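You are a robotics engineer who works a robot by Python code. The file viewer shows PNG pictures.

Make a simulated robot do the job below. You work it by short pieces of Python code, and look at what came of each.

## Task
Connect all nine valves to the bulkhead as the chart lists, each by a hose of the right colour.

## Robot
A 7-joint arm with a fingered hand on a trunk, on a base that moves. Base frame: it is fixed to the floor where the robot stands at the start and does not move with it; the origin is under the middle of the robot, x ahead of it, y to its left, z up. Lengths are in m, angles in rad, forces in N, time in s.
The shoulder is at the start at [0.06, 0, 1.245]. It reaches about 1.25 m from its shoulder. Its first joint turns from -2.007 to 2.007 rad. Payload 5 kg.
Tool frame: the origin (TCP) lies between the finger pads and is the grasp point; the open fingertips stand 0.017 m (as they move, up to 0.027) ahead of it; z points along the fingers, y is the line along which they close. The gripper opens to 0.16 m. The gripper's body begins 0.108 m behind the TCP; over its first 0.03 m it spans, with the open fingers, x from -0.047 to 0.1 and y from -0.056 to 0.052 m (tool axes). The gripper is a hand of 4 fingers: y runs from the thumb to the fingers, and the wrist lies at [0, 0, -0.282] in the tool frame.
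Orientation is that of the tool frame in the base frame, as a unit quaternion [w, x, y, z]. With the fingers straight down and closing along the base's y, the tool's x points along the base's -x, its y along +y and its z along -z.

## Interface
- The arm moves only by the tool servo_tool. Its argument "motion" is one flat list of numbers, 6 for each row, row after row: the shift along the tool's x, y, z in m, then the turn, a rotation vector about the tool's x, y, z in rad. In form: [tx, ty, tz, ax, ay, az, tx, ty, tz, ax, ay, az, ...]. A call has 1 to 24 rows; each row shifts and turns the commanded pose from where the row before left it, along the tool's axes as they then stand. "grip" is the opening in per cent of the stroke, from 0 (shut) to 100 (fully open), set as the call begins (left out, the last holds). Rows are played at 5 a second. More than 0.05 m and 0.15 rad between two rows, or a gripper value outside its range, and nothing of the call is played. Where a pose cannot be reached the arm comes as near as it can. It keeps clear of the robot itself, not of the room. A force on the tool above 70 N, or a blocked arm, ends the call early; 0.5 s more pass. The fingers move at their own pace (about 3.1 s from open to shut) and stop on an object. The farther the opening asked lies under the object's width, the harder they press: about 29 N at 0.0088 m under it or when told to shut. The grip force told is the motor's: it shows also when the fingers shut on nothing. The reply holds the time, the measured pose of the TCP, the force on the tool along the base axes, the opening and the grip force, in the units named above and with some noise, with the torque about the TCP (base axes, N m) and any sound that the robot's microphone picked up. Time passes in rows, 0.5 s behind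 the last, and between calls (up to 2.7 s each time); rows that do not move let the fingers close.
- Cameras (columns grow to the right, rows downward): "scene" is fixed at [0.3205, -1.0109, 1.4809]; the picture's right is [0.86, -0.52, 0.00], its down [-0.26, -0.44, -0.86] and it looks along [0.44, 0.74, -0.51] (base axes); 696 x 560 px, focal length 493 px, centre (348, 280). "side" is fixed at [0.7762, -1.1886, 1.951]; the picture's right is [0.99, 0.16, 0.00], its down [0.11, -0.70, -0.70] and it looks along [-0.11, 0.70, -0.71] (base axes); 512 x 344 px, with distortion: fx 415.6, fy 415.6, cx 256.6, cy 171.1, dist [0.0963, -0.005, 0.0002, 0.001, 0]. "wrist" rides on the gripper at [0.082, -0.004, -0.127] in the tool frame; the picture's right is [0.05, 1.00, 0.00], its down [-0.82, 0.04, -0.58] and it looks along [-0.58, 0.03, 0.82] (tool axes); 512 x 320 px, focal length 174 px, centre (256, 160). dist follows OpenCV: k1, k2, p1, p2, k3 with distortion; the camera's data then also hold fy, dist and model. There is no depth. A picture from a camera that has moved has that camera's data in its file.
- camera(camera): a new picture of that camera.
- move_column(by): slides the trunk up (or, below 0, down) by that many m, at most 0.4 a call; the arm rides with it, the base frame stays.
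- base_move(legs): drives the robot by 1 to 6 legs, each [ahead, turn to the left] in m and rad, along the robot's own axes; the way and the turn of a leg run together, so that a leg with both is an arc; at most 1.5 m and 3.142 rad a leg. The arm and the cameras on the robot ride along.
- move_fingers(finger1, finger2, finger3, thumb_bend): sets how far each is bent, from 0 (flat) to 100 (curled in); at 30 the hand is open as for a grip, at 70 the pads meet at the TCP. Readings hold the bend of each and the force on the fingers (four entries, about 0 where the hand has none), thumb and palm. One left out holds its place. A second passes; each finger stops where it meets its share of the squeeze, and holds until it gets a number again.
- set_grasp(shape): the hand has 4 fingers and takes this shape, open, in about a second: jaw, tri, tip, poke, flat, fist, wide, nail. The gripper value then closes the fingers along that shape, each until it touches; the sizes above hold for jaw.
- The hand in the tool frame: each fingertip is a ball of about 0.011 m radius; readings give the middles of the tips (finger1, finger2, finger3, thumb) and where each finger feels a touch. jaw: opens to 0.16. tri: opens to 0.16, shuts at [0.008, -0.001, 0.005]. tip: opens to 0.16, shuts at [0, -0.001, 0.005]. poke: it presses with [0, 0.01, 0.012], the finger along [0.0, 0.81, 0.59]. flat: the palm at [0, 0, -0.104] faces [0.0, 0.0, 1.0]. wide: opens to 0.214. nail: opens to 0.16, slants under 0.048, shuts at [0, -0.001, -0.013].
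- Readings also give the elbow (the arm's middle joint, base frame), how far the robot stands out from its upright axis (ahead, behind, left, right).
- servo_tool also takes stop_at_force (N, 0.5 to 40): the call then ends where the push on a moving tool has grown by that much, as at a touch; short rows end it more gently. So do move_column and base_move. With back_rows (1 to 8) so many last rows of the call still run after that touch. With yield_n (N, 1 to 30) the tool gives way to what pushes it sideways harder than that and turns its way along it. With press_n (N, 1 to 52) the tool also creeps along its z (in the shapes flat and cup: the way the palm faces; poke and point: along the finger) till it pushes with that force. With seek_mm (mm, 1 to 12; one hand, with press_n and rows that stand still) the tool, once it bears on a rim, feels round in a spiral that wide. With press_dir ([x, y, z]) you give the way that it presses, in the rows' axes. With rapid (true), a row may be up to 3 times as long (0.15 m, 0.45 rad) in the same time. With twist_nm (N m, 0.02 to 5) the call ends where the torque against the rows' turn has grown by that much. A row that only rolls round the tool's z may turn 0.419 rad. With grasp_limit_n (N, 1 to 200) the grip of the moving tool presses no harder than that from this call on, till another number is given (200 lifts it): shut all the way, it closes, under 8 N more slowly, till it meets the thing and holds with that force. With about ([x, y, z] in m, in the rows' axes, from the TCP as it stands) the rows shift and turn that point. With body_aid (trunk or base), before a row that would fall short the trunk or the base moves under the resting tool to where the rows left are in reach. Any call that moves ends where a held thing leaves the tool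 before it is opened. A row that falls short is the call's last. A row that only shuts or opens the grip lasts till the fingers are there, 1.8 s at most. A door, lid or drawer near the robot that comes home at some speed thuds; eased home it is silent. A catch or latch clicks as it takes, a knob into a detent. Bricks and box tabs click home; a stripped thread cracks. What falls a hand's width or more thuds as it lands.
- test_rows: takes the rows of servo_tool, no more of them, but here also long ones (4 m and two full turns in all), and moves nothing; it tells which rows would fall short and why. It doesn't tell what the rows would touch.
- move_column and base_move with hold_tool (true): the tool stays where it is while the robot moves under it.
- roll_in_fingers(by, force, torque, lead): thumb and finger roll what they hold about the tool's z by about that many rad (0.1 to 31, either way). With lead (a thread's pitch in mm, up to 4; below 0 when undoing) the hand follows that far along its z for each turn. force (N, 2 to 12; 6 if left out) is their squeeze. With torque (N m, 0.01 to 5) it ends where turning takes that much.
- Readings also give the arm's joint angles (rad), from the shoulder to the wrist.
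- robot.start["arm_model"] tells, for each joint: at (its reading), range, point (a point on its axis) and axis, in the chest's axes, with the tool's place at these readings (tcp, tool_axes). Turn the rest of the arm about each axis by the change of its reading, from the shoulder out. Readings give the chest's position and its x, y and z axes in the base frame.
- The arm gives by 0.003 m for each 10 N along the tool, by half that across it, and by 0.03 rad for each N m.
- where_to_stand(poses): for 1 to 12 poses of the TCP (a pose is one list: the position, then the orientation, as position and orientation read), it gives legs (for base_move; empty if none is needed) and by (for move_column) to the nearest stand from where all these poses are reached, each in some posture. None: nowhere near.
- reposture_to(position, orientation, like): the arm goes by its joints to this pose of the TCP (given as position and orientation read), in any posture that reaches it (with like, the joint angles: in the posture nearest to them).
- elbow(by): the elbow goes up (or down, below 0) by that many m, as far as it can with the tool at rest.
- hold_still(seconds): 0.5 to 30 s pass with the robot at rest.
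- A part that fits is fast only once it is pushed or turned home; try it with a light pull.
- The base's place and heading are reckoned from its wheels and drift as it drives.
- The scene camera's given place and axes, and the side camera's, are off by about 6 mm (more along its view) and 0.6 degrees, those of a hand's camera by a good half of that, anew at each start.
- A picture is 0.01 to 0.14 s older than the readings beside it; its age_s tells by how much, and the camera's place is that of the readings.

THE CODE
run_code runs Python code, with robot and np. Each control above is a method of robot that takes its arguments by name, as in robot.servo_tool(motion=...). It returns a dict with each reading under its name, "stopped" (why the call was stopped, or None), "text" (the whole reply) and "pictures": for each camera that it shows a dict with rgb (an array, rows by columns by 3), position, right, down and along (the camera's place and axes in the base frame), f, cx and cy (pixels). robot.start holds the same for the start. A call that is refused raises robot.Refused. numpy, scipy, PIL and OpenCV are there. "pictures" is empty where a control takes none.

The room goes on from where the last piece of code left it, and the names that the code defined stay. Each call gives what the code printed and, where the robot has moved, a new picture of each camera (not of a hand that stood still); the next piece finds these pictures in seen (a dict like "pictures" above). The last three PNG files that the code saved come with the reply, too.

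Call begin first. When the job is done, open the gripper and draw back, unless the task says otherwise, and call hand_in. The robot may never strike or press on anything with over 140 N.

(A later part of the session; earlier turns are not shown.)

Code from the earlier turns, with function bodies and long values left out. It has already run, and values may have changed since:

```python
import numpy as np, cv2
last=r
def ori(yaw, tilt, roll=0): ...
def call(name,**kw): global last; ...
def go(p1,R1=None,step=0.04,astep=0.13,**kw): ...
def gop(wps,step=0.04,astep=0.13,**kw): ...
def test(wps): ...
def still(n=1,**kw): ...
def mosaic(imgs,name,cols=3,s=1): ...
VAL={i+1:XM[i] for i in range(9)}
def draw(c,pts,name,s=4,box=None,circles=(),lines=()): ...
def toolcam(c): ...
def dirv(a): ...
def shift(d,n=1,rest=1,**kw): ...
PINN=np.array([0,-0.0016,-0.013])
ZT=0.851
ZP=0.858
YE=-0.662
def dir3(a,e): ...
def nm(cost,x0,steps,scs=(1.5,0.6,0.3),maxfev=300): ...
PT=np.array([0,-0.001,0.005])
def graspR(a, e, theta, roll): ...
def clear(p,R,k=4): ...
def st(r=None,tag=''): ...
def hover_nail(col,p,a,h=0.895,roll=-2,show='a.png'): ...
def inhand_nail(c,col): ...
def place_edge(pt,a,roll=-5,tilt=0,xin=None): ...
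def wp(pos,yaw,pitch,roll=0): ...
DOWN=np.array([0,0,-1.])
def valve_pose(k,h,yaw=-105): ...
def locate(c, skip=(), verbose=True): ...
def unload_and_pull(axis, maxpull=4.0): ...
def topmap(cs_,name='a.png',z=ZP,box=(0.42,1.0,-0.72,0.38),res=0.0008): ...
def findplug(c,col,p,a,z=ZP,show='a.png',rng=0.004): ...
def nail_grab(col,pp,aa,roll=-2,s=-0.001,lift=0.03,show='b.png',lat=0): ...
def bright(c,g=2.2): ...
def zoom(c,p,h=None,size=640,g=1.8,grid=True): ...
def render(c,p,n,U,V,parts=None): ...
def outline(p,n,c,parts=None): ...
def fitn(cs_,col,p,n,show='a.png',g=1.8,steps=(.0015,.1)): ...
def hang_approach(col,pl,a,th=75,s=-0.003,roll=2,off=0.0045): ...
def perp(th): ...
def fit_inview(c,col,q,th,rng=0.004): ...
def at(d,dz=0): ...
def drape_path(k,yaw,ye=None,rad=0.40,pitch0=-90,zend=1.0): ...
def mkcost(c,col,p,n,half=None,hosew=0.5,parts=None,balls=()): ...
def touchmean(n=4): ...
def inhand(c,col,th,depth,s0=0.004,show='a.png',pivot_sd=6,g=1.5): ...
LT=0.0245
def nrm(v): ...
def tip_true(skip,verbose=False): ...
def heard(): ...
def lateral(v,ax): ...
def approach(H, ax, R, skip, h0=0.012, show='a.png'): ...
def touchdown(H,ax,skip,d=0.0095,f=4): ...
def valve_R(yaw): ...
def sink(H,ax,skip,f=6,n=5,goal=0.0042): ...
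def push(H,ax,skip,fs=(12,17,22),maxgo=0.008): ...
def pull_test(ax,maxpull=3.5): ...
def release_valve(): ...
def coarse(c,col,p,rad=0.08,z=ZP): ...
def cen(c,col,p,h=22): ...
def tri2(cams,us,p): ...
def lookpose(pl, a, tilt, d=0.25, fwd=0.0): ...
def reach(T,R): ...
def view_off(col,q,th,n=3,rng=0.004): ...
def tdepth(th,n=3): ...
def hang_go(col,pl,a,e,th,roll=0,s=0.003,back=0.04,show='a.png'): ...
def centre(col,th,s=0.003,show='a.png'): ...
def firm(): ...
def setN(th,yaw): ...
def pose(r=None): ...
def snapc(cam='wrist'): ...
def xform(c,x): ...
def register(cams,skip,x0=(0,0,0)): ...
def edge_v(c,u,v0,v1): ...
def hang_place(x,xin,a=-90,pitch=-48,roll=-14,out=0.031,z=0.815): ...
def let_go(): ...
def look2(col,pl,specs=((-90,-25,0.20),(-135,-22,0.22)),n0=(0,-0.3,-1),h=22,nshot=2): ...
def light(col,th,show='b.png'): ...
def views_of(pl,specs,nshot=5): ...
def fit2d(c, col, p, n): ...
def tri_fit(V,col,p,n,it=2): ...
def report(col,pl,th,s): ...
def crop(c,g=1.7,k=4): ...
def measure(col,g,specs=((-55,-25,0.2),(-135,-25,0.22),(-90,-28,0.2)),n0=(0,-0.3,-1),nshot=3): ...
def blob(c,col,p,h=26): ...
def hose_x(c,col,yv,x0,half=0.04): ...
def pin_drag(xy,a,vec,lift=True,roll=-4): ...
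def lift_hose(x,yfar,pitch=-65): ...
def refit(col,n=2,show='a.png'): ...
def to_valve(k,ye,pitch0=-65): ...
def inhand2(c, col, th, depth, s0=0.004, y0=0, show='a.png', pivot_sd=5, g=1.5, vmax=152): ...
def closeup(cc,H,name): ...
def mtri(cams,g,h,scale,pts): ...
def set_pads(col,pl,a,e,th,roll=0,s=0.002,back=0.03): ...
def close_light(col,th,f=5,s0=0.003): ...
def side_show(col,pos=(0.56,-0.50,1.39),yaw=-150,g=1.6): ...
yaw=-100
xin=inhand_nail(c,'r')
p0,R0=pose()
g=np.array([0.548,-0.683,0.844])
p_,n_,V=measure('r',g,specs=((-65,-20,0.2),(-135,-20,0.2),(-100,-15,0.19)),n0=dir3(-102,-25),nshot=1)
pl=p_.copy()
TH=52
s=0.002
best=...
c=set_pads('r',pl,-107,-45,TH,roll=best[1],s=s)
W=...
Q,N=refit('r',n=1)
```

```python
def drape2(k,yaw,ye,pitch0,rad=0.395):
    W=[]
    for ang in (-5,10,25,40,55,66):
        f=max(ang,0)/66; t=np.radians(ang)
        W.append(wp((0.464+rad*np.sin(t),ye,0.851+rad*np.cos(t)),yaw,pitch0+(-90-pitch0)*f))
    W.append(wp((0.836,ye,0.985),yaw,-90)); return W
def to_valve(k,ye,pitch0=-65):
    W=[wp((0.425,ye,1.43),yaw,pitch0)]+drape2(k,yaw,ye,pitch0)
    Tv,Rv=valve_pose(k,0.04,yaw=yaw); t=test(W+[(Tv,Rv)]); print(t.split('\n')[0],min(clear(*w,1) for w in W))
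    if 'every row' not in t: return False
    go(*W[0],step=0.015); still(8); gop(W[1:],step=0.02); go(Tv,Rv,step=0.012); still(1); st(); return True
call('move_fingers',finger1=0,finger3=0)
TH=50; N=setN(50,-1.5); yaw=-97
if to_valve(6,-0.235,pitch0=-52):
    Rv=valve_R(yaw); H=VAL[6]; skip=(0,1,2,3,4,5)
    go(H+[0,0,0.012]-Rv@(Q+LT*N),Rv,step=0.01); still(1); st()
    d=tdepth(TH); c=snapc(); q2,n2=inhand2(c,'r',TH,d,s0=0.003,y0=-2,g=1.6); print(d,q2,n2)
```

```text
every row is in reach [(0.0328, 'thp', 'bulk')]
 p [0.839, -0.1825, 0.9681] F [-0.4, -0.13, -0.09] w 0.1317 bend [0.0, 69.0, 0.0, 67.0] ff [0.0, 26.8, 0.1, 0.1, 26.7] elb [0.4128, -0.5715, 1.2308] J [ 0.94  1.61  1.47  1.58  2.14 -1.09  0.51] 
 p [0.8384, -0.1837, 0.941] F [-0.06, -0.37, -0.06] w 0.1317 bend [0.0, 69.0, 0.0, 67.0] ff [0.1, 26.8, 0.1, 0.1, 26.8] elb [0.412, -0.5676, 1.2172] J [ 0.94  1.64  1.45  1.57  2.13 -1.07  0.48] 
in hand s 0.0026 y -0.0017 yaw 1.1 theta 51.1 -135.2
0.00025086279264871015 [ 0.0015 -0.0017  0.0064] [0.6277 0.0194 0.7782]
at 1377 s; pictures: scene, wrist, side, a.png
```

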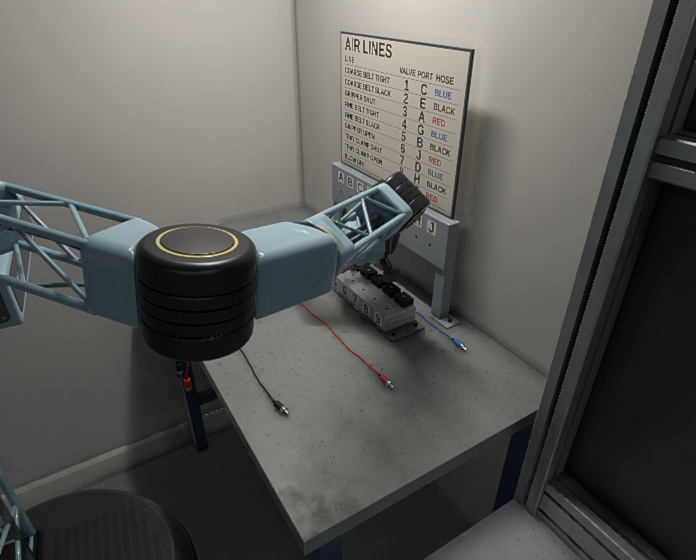

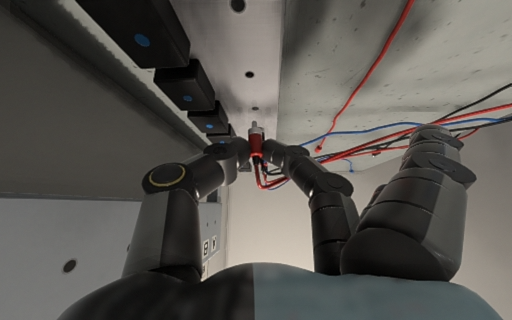

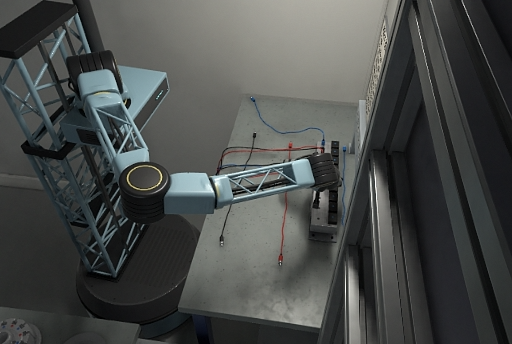

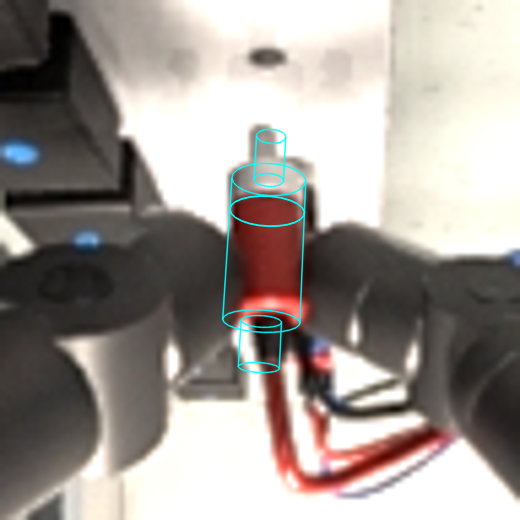

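```python
Q=np.array([0.0018,-0.0010,0.0066]); N=setN(50,-3.5); Rv=valve_R(yaw)
def insert(H,ax,R,skip,fs=(12,17,22),h0=0.009):
    approach(H,ax,R,skip,h0=h0)
    r=touchdown(H,ax,skip)
    d_,le,cc=sink(H,ax,skip,f=5,n=3,goal=0.0017); closeup(cc,H,'b.png')
    if d_<0.0015: print('NOT ENTERED'); return False
    ok=push(H,ax,skip,fs=fs); tp,cc=tip_true(skip); print(ok,'depth',(tp-H)@ax,lateral(tp-H,ax),last.get('touch')); closeup(cc,H,'c.png')
    return bool(ok) and pull_test(ax)
ok=insert(H,DOWN,Rv,skip)
```

```text
locate err [-0.0007  0.0012  0.0005  0.0021 -0.0006  0.002 ] [(6, 0.1), (15, 0.0), (18, 0.6), (19, 0.4), (23, 0.2), (24, 0.5), (25, 0.0)]
  gap 0.0094 lateral [0.0007 0.0032 0.    ]
  gap 0.0055 lateral [-0.     -0.0005  0.    ]
  gap 0.0031 lateral [ 0.0001 -0.0005  0.    ]
STOPPED stopped in row 8: the force on the tool changed by as much as was asked; the commanded pose now lies on the row's line, as far along as the tool got
  depth 0.0020 lateral [-0.0004  0.0002  0.    ] F [-0.52, 0.59, 0.96]
  depth 0.0023 lat [-0.0006 -0.0003  0.    ] F [0.05 1.43 3.29] ff 27.1 False
  push 12 gone 0.0037 [0.6, 0.3, 10.8] ff 28.7 28.3  
  push 17 gone 0.0080 [0.2, 1.8, 13.0] ff 28.8 28.8 SNAP 
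True depth 0.00951035601915251 [-0.0002  0.0007  0.    ] [None, [-0.0007, 0.0057, 0.0053], None, [0.0004, -0.0072, 0.0033]]
  pull (push N, back m): [(3.5, 0.0005), (-0.2, 0.0011), (-2.8, 0.0013), (-5.1, 0.0015)] HELD
at 1391 s; pictures: scene, wrist, side, a.png, b.png, c.png
```

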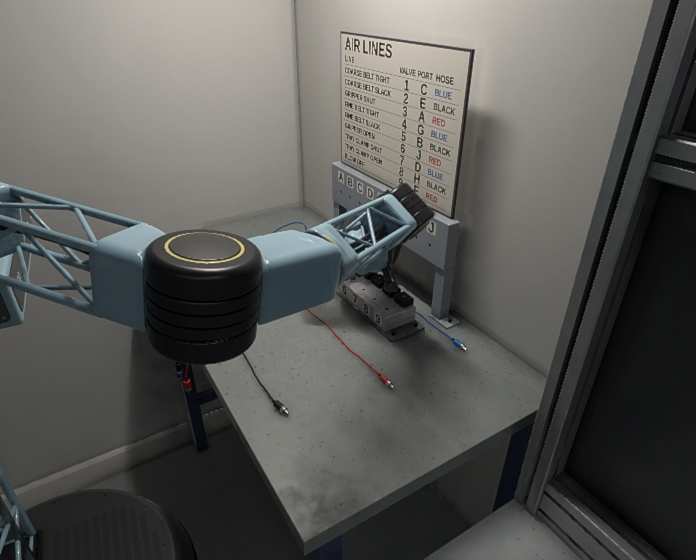

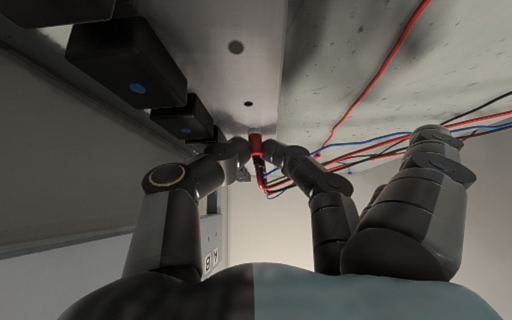

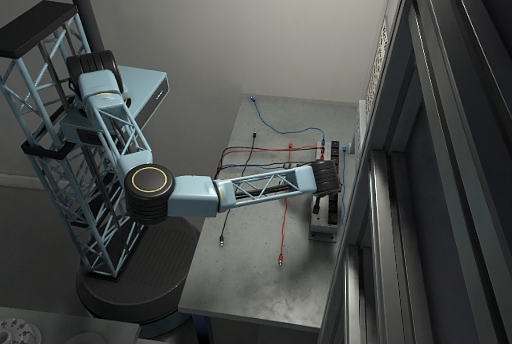

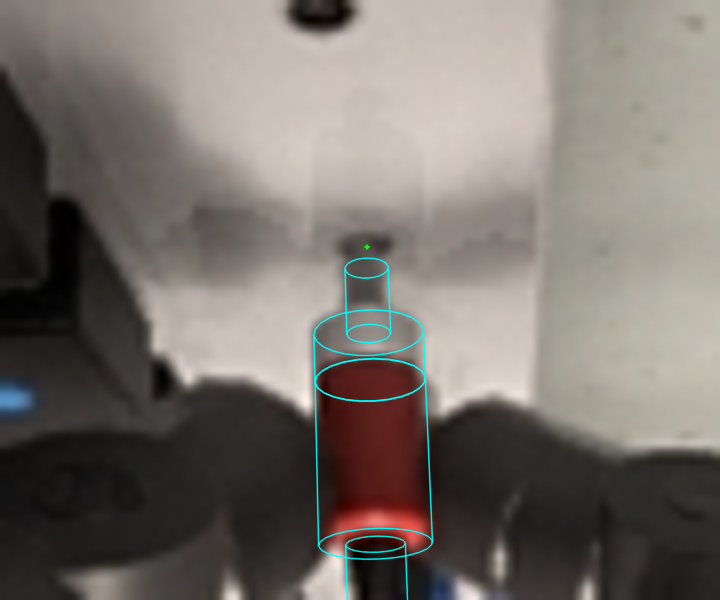

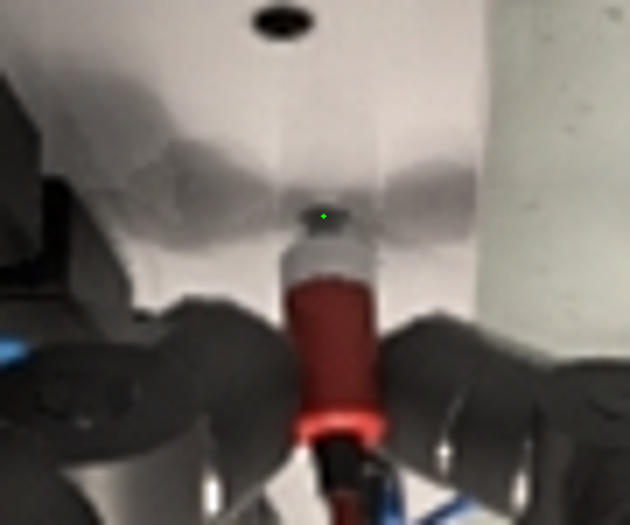

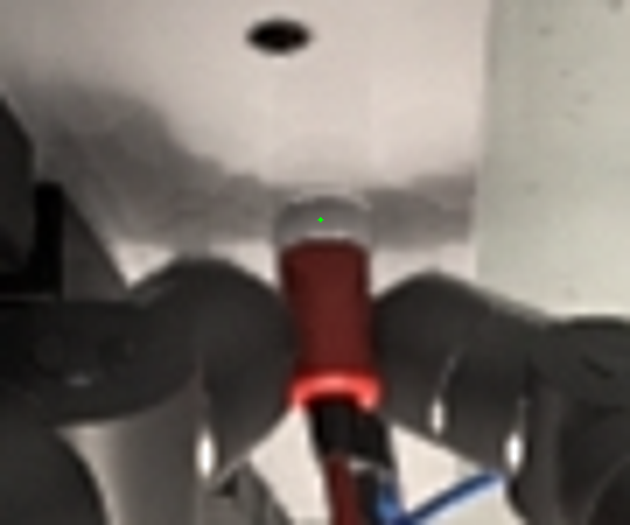

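```python
def release_valve():
    tb=last['bend'][3]; call('move_fingers',finger2=62,thumb_bend=tb-0.4); still(2); print('  open',last['finger forces'],last['mean force'])
    R0=pose()[1]; back=nrm(-R0[:,2]*[1,1,0]) if abs(R0[2,2])<0.999 else np.array([0,-1,0.])
    shift(back*0.010+[0,0,0.012],n=4,rest=0,stop_at_force=5)
    shift(back*0.05+[-0.01,0,0.06],n=5,rest=0); shift([-0.06,-0.03,0.06],n=4); st()
release_valve()
w=(np.array([0.84,-0.50,1.02]),ori(-90,0)); print(clear(*w,2),test([w]).split('\n')[0])
go(*w,step=0.03); call('set_grasp',shape='nail'); still(6,grip=15); st()
c=snapc(); cs=snapc('scene'); cd=snapc('side'); topmap([cs,c],'a.png',box=(0.76,1.08,-0.70,-0.25),res=0.0006)
topmap([cd],'b.png',res=0.001)
```

```text
open [0.1, 0.0, 0.1, 0.0, 6.0, 0.1] [-2.75, 0.58, 2.07]
 p [0.7661, -0.2775, 1.0529] F [-0.2, -0.4, -0.1] w 0.1364 bend [0.0, 62.0, 0.0, 66.0] ff [0.0, 0.0, 0.1, 0.0, 0.1] elb [0.3248, -0.6203, 1.2814] J [ 1.14  1.52  1.54  1.68  2.26 -1.24  0.47] 
[(0.081, 'thp', 'wall'), (0.085, 'cam', 'post')] every row is in reach
 p [0.8458, -0.4947, 1.0201] F [0.0, -0.04, 0.0] w 0.0232 bend [2.0, 70.0, 1.0, 54.0] ff [0.0, 0.0, 0.0, 0.0, 0.0] elb [0.3905, -0.5666, 1.3715] J [ 0.97  1.32  1.33  1.36  1.88 -1.4   0.24]
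at 1404 s; pictures: scene, wrist, side, a.png, b.png
```

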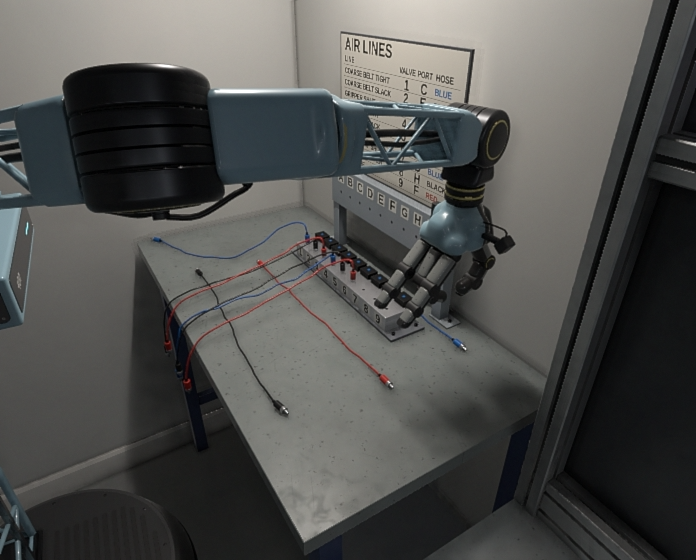

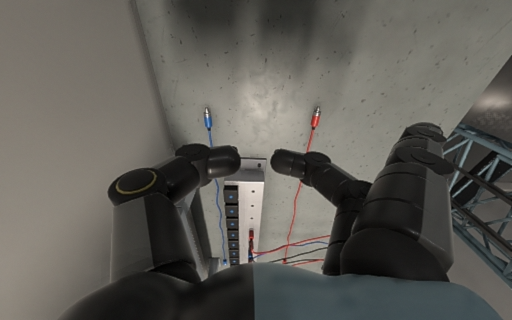

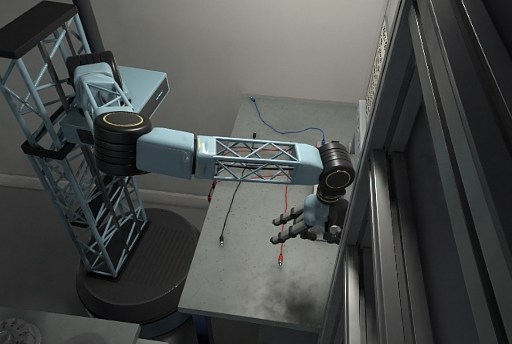

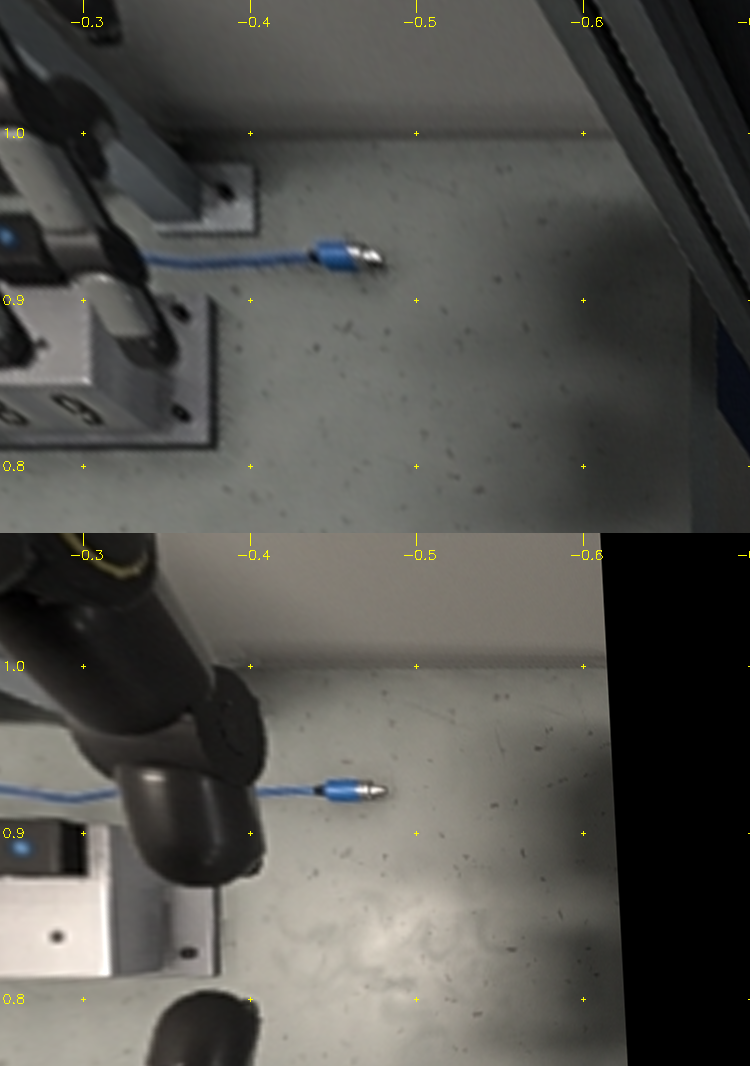

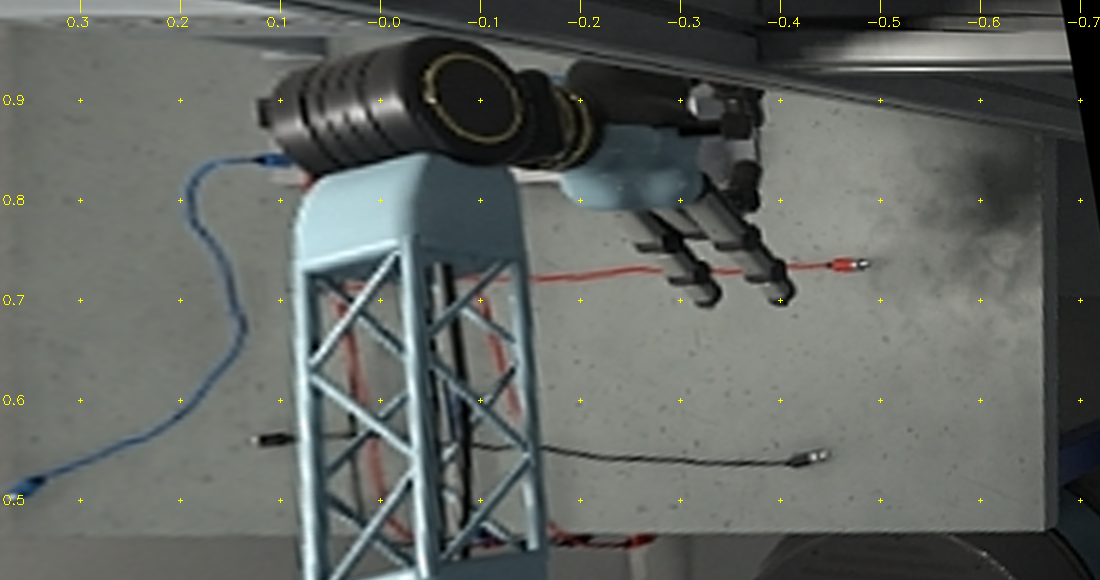

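```python
xv=hose_x(c,'b',-0.424,0.925,0.012); print(xv)
R=ori(-92,0,-3); T=np.array([xv,-0.424,ZT+0.004])-R@np.array([0.0006,-0.028,0.0]); print(clear(T,R,5),reach(T,R))
go(T+[-0.01,-0.03,0.06],R,step=0.025); st()
c=pin_drag((xv,-0.424),-92,np.array([-0.035,-0.075,0]),roll=-3)
topmap([c,snapc('scene')],'a.png',box=(0.72,1.04,-0.70,-0.25),res=0.0007)
```

```text
0.9263059528032653
[(-0.0129, 'th', 'table'), (-0.0102, 'f2', 'table'), (-0.0023, 'thm', 'table'), (0.0012, 'f2m', 'table'), (0.0082, 'b1', 'bulk')] 0.8461567590444767
 p [0.89, -0.4491, 0.9173] F [0.3, -0.6, -0.1] w 0.0232 bend [2.0, 70.0, 1.0, 54.0] ff [0.0, 0.0, 0.0, 0.0, 0.0] elb [0.4625, -0.5255, 1.2991] J [ 0.81  1.46  1.25  1.2   1.81 -1.37  0.29] 
pinned [-0.0006 -0.0009 -0.0039] [0.1, 0.8, 3.4] [0.1, 0.0, 0.0, 0.1, 0.0, 0.0]
 p [0.8665, -0.4927, 0.8523] F [0.6, 0.7, 3.0] w 0.0236 bend [2.0, 70.0, 1.0, 55.0] ff [0.0, 0.0, 0.0, 0.0, 0.0] elb [0.4423, -0.5454, 1.2752] J [ 0.86  1.51  1.2   1.2   1.78 -1.29  0.24]
at 1417 s; pictures: scene, wrist, side, a.png
```

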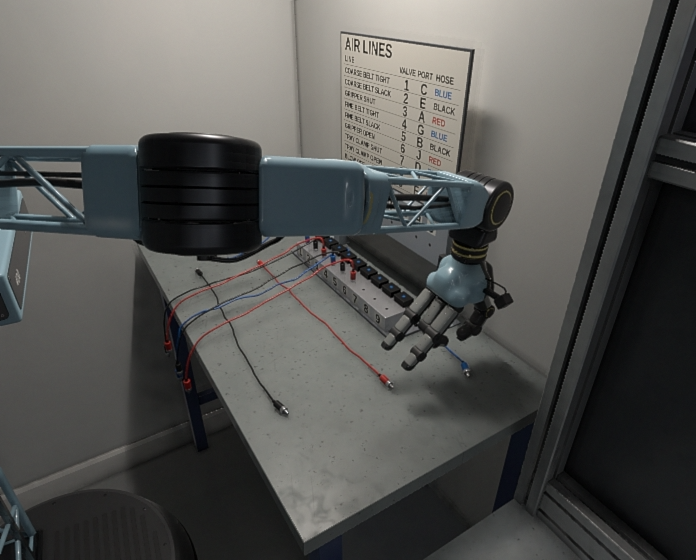

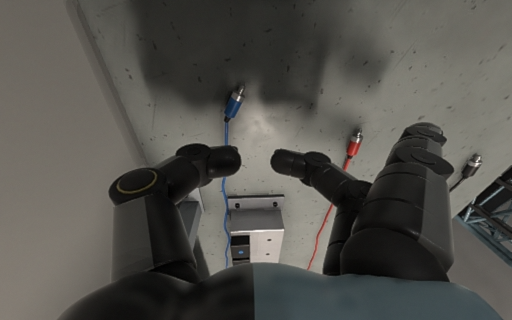

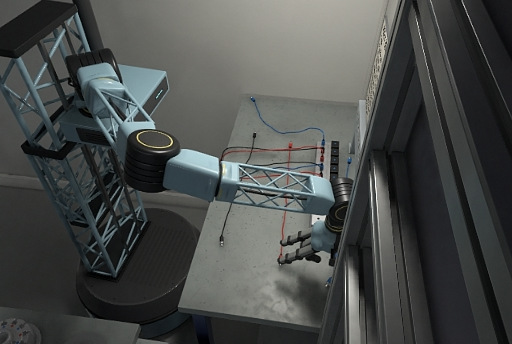

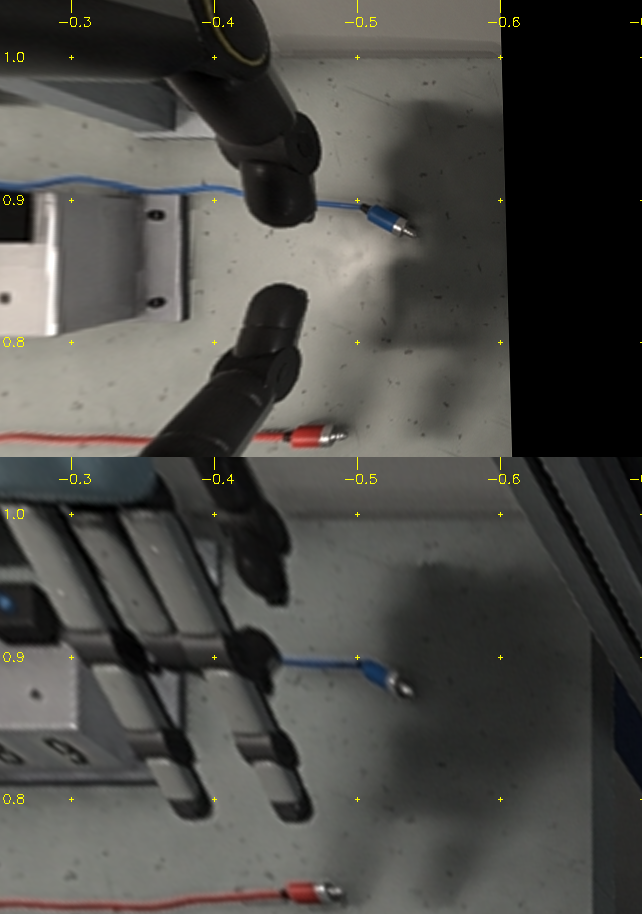

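```python
pp,aa=hover_nail('b',np.array([0.888,-0.519,ZP]),-121)
R=ori(aa,0,-2); print(clear(np.array([pp[0],pp[1],ZT+0.0125])-R@PINN,R,6)[3:])
c=nail_grab('b',pp,aa); xin=inhand_nail(c,'b'); print(xin)
```

```text
plug [ 0.8877 -0.4976  0.858 ] -115.27984509491156 -105.35573988482389
[(-0.0053, 'f2m', 'table'), (0.0032, 'thd', 'table'), (0.004, 'f2d', 'table')]
refit [0.0011 0.0092 0.    ] down at [ 0.0004  0.0007 -0.0021] [-0.1, 0.3, 2.9]
up p [0.8906, -0.4914, 0.8788] F [-0.2, -0.41, -0.22] w 0.0 bend [25.0, 76.0, 26.0, 86.0] ff [0.0, 0.1, 0.1, 0.0, 0.1] elb [0.4546, -0.5318, 1.2869] J [ 0.82  1.48  1.19  1.14  1.84 -1.3   0.61] 
[-0.0201  0.0022  8.2182]
at 1432 s; pictures: scene, wrist, side, a.png, b.png
```

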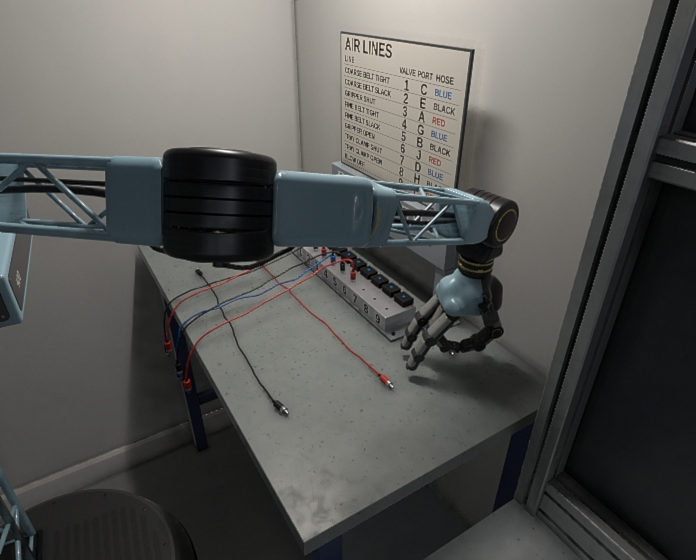

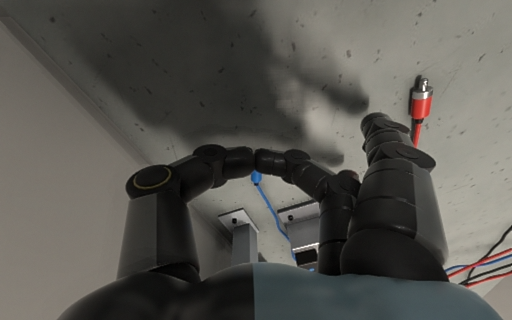

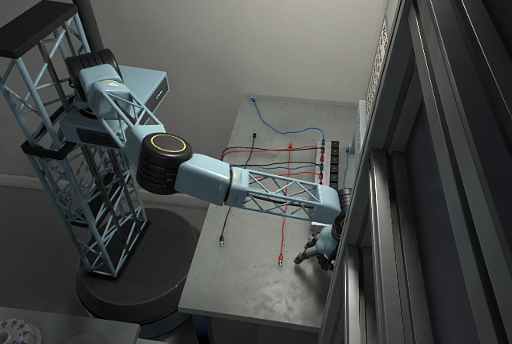

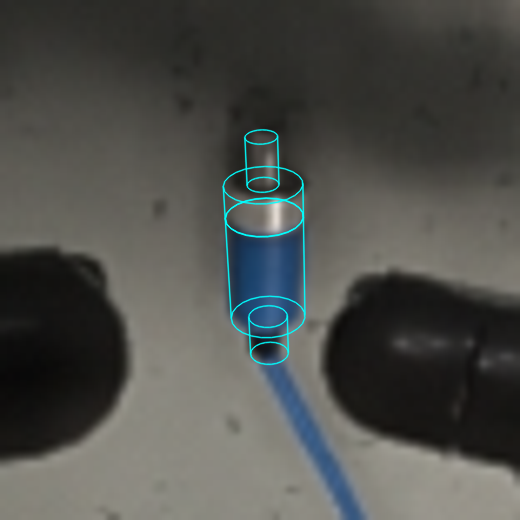

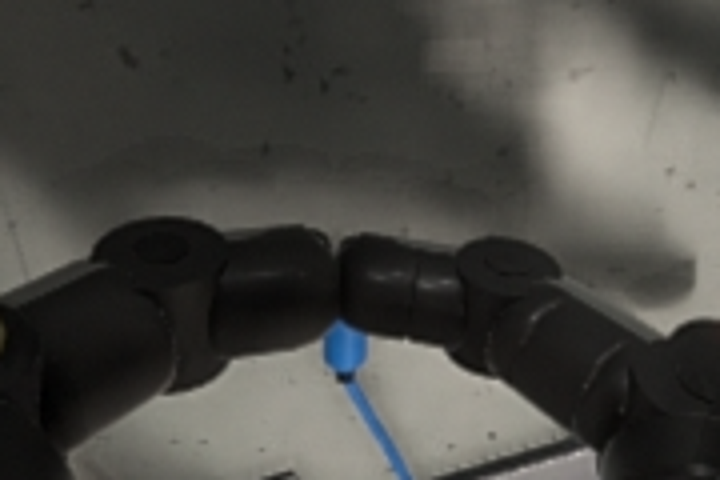

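```python
R=ori(-95,0,-3)
go(np.array([0.875,-0.455,0.895]),R,step=0.03,grip=15); c=snapc()
p=coarse(c,'b',(0.895,-0.455),rad=0.06); print('plug',p,last['t'],last['gripper_width'])
yv=min(p[1]+0.034,-0.405)
if yv-p[1]>0.026: xv=hose_x(c,'b',yv,p[0]+0.008,0.014)
else: xv,yv=p[0],min(p[1]+0.006,-0.405)
print(xv,yv); c0=c
c=pin_drag((xv,yv),-95,np.array([-0.012,-0.135,0]),roll=-3,lift=False)
topmap([c0,c],'a.png',box=(0.76,1.02,-0.68,-0.25),res=0.0007)
```

```text
plug [ 0.9029 -0.4544  0.858 ] 1433.0 0.0234
0.9128714320591645 -0.42039285714285757
pinned [ 0.     -0.0013 -0.0038] [0.8, -1.1, 3.3] [0.0, 0.1, 0.1, 0.1, 0.0, 0.0]
 p [0.8756, -0.5486, 0.8526] F [0.3, 1.3, 2.3] w 0.0249 bend [1.0, 69.0, 1.0, 54.0] ff [0.0, 0.0, 0.0, 0.1, 0.0] elb [0.4458, -0.5445, 1.2688] J [ 0.85  1.52  1.17  1.06  1.83 -1.3   0.16]
at 1443 s; pictures: scene, wrist, side, a.png
```

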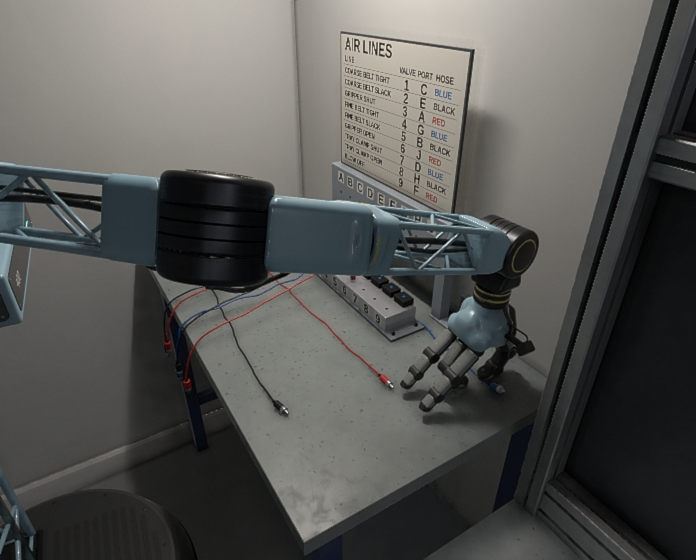

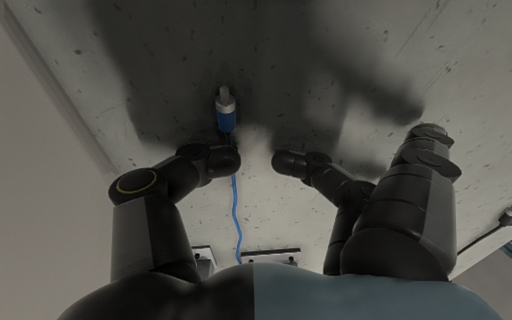

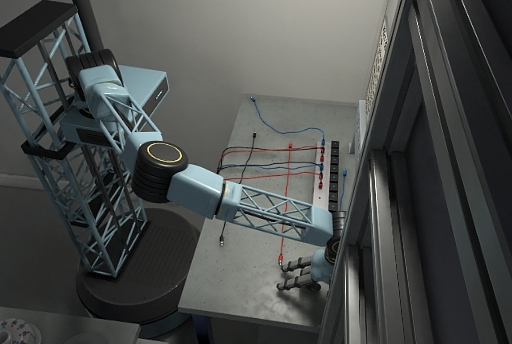

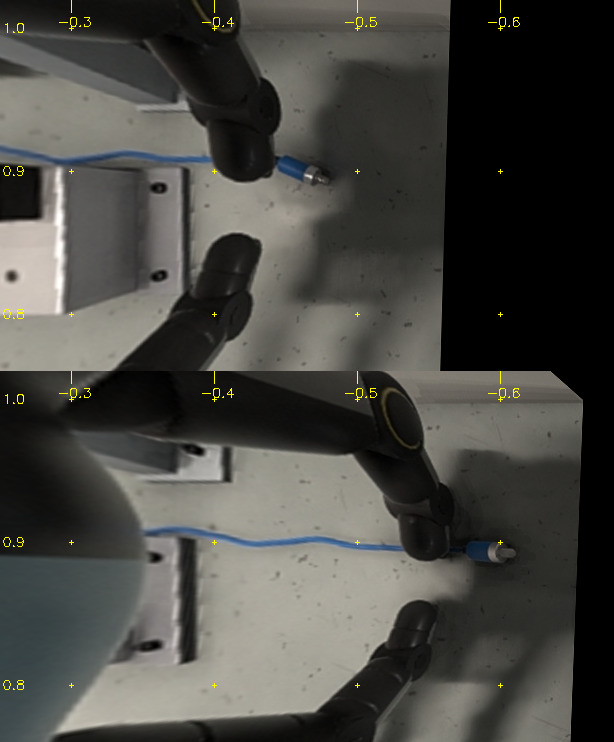

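```python
def nail_track(col,p,a,roll=-2,lift=0.03):
    R=ori(a,0,roll); Tof=lambda p:np.array([p[0],p[1],ZT+0.0125])-R@PINN
    go(Tof(p)+[0,0,0.02],R,step=0.015); still(1); t1=last['t']; c1=snapc(); still(3); t2=last['t']; c2=snapc()
    p1=coarse(c1,col,p,rad=0.04); p2=coarse(c2,col,p,rad=0.04); v=(p2-p1)/(t2-t1); 
    if np.linalg.norm(v)<0.0005: v=v*0
    tgt=p2+v*3.0; print('p',p1,p2,'v',v,t1,t2)
    go(Tof(tgt)+[0,0,0.003],R,step=0.009,stop_at_force=None) if False else go(Tof(tgt)+[0,0,0.003],R,step=0.009)
    for i in range(3):
        still(3,press_n=3)
        if last['ft_force'][2]>1.8: break
    print('closing at',last['t'],pose()[0]-Tof(tgt))
    still(4,grip=0,grasp_limit_n=5,press_n=3)
    shift([0,0,lift],n=int(np.ceil(lift/0.008)),rest=1); still(3,grasp_limit_n=8); st(tag='up')
    c=snapc(); draw(c,[],'b.png',4,(170,90,350,210)); return c
shift([0,0,0.018],n=2,rest=0)
c=nail_track('b',np.array([0.893,-0.578,ZP]),-94); xin=inhand_nail(c,'b'); print(xin)
```

```text
p [ 0.893 -0.578  0.858] [ 0.893 -0.578  0.858] v [0. 0. 0.] 1445.8 1446.5
closing at 1449.9 [ 0.0004  0.0001 -0.0013]
up p [0.8946, -0.5742, 0.877] F [0.2, 0.06, -0.56] w 0.0 bend [17.0, 75.0, 17.0, 86.0] ff [0.0, 2.9, 0.0, 0.0, 3.1] elb [0.4564, -0.533, 1.2711] J [ 0.82  1.51  1.19  0.95  1.86 -1.34  0.06] 
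[ 0.0159 -0.0027 -0.0896]
at 1454 s; pictures: scene, wrist, side, b.png
```

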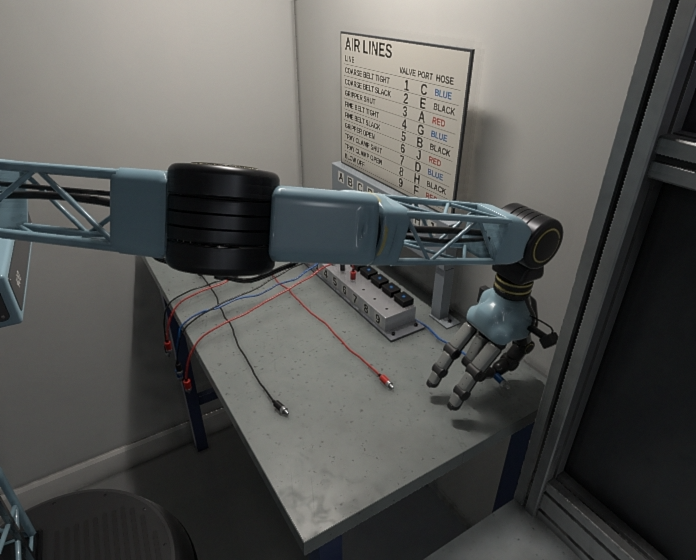

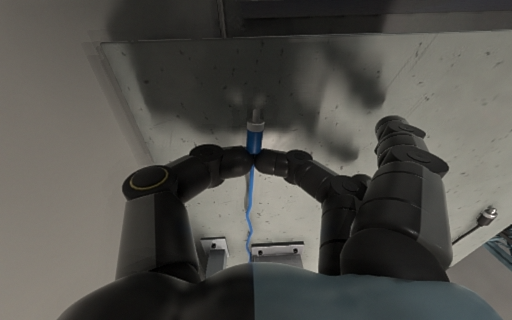

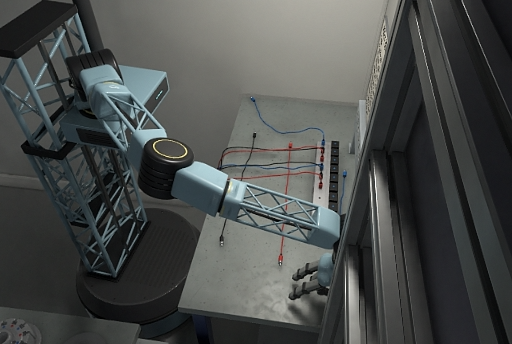

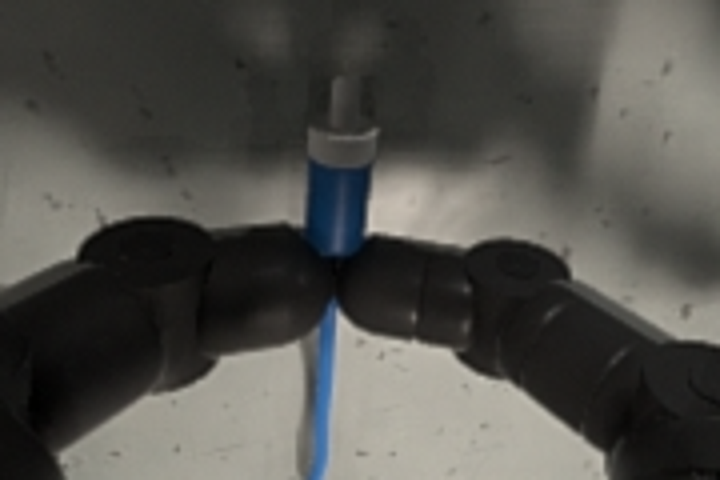

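```python
gop([(np.array([0.84,-0.575,0.885]),ori(-100,0,-4)),(np.array([0.77,-0.60,0.885]),ori(-108,0,-4)),(np.array([0.725,-0.64,0.882]),ori(-108,0,-5))],step=0.012); st()
c=snapc(); t=toolcam(c); k=mkcost(t,'b',np.array([0.016,-0.003,-0.008]),np.array([1.,0,0]))
xin,f=nm(lambda x:k(np.array([x[0],x[1],-0.008]),dirv(x[2])),[0.016,-0.003,0],[.002,.002,4],scs=(1.5,0.5)); print(xin,f)
if last['finger forces'][1]>1.5 and f<-50:
    c1=place_edge((0.71,YE-0.0245,0.8585),-102,roll=-5,tilt=0,xin=xin)
    p0,R0=pose(); go(p0+[0,-0.004,0.035],R0,step=0.012); call('set_grasp',shape='tip'); still(4,grip=17); c2=snapc()
    mosaic([crop(c),crop(c1),crop(c2)],'a.png')
```

```text
p [0.7305, -0.6351, 0.8821] F [-0.4, -0.2, -0.8] w 0.0 bend [26.0, 75.0, 27.0, 86.0] ff [0.0, 7.2, 0.0, 0.1, 7.4] elb [0.3173, -0.6181, 1.3207] J [ 1.15  1.4   1.15  1.37  1.87 -1.28  0.35] 
[ 0.0149 -0.0032  0.6977] -190.67171964042333
STOPPED stopped in row 5: the force on the tool changed by as much as was asked; the commanded pose now lies on the row's line, as far along as the tool got
place err [ 0.0008 -0.0012  0.0043]
 p [0.7143, -0.6683, 0.8551] F [0.16, -0.25, 1.14] w 0.0 bend [26.0, 75.0, 26.0, 86.0] ff [0.0, 7.2, 1.0, 0.0, 7.4] elb [0.3064, -0.626, 1.3026] J [ 1.17  1.44  1.12  1.33  1.84 -1.26  0.19] 
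open p [0.7144, -0.6684, 0.8548] F [-0.04, -0.07, -0.24] w 0.0243 bend [2.0, 69.0, 2.0, 54.0] ff [0.0, 0.0, 0.1, 0.0, 0.0] elb [0.3089, -0.6273, 1.3032] J [ 1.17  1.44  1.12  1.33  1.84 -1.26  0.19]
at 1471 s; pictures: scene, wrist, side, a.png
```

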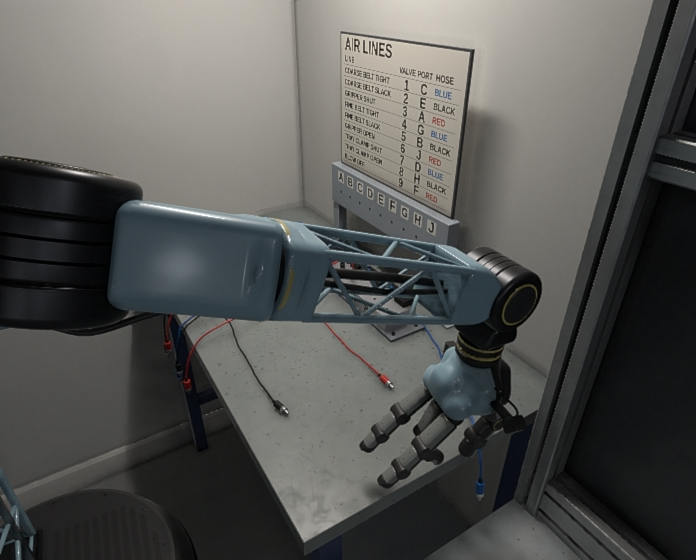

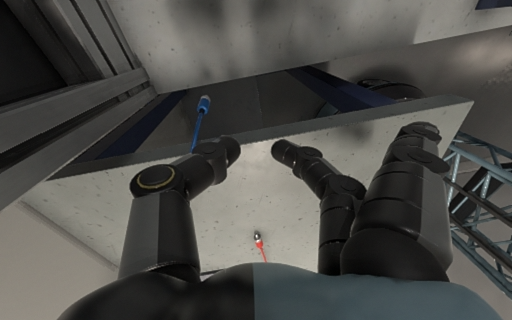

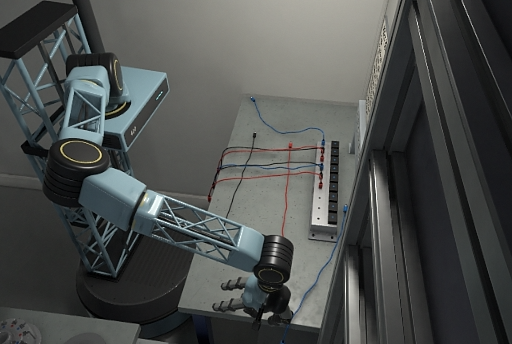

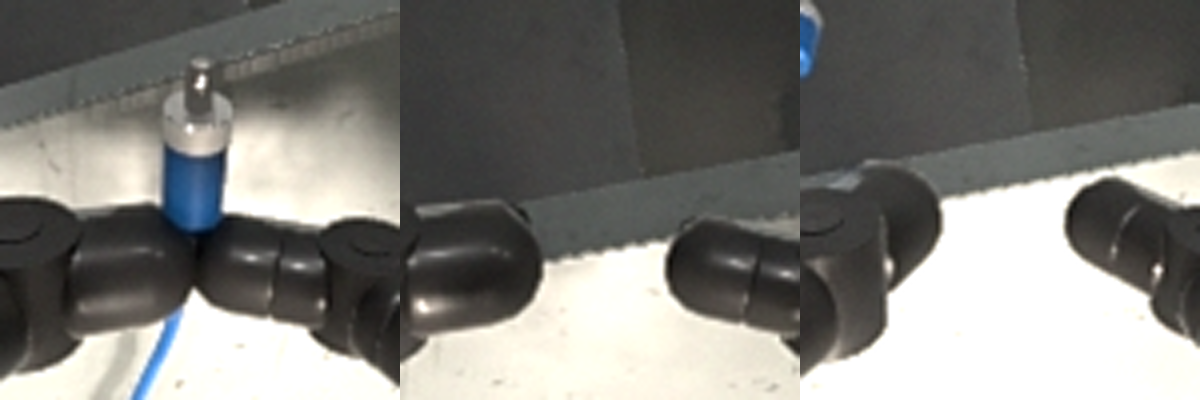

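```python
go(np.array([0.78,-0.585,0.915]),ori(-112,0,-3),step=0.03); call('set_grasp',shape='nail'); still(4,grip=15)
c=snapc(); cs=snapc('scene'); cd=snapc('side')
xs={yv:hose_x(c,'b',yv,0.78+(yv+0.66)*0.48,0.035) for yv in (-0.64,-0.62,-0.60,-0.58,-0.56)}; print(xs)
topmap([c,cd],'a.png',box=(0.62,1.0,-0.72,-0.2),res=0.0008)
```

```text
{-0.64: 0.7929645992386869, -0.62: 0.8043051540182722, -0.6: 0.8114820333025315, -0.58: 0.8193521066843668, -0.56: 0.8220998108294489}
at 1477 s; pictures: scene, wrist, side, a.png
```

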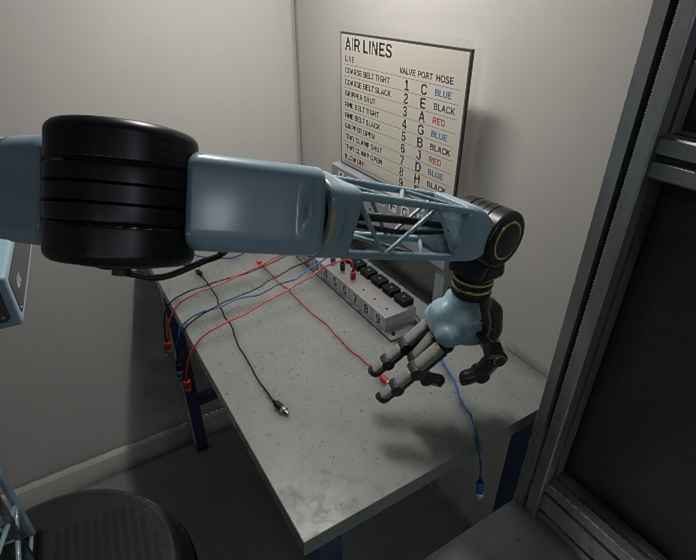

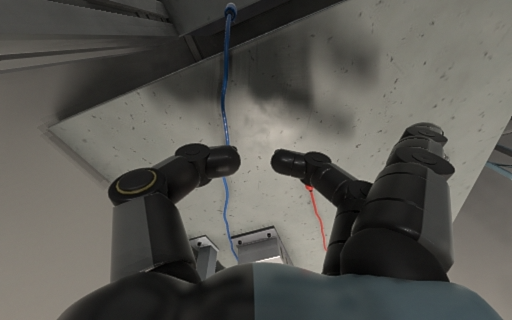

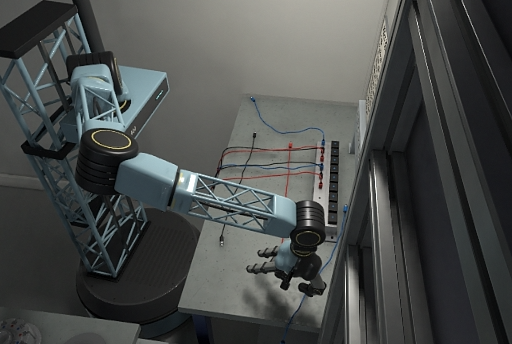

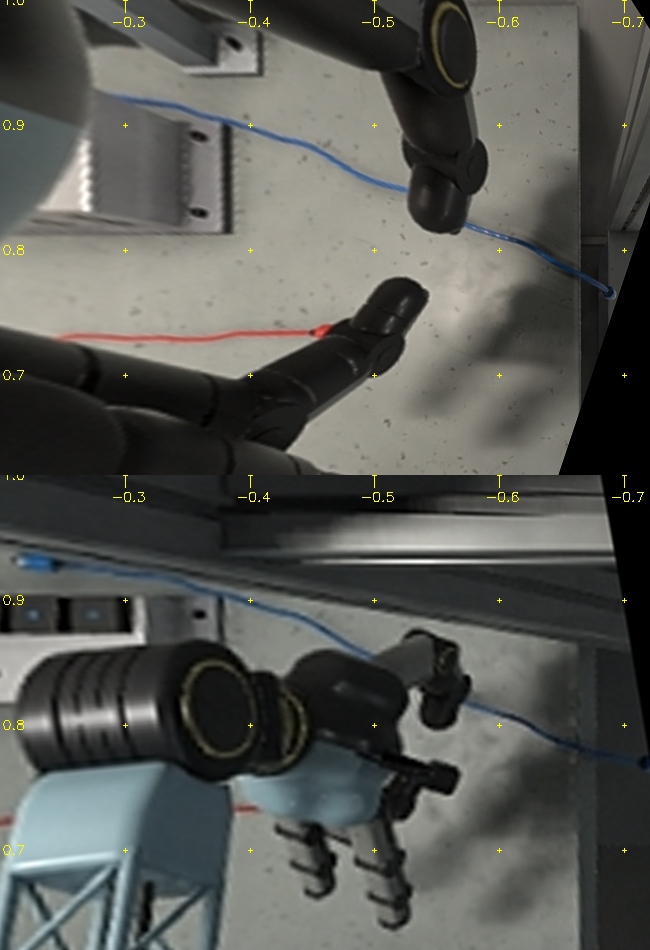

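```python
xv=hose_x(cd,'b',-0.59,0.812,0.02); xv2=hose_x(c,'b',-0.59,0.812,0.02); print(xv,xv2)
c=pin_drag(((xv+xv2)/2+0.001,-0.587),-100,np.array([-0.16,-0.005,0]),roll=-4,lift=False)
cs=snapc('scene'); cd=snapc('side'); topmap([c,cd],'a.png',box=(0.52,1.0,-0.74,-0.2),res=0.001)
```

```text
0.8120833174814516 0.8153605935122439
pinned [-0.0011  0.0005 -0.005 ] [0.2, 0.4, 2.1] [0.0, 0.1, 0.1, 0.0, 0.0, 0.0]
 p [0.6317, -0.5826, 0.8521] F [0.7, 1.8, 1.8] w 0.0242 bend [2.0, 70.0, 2.0, 55.0] ff [0.1, 0.0, 0.0, 0.1, 0.0] elb [0.2428, -0.6391, 1.3516] J [ 1.3   1.34  1.08  1.73  1.78 -1.12  0.4 ]
at 1489 s; pictures: scene, wrist, side, a.png
```

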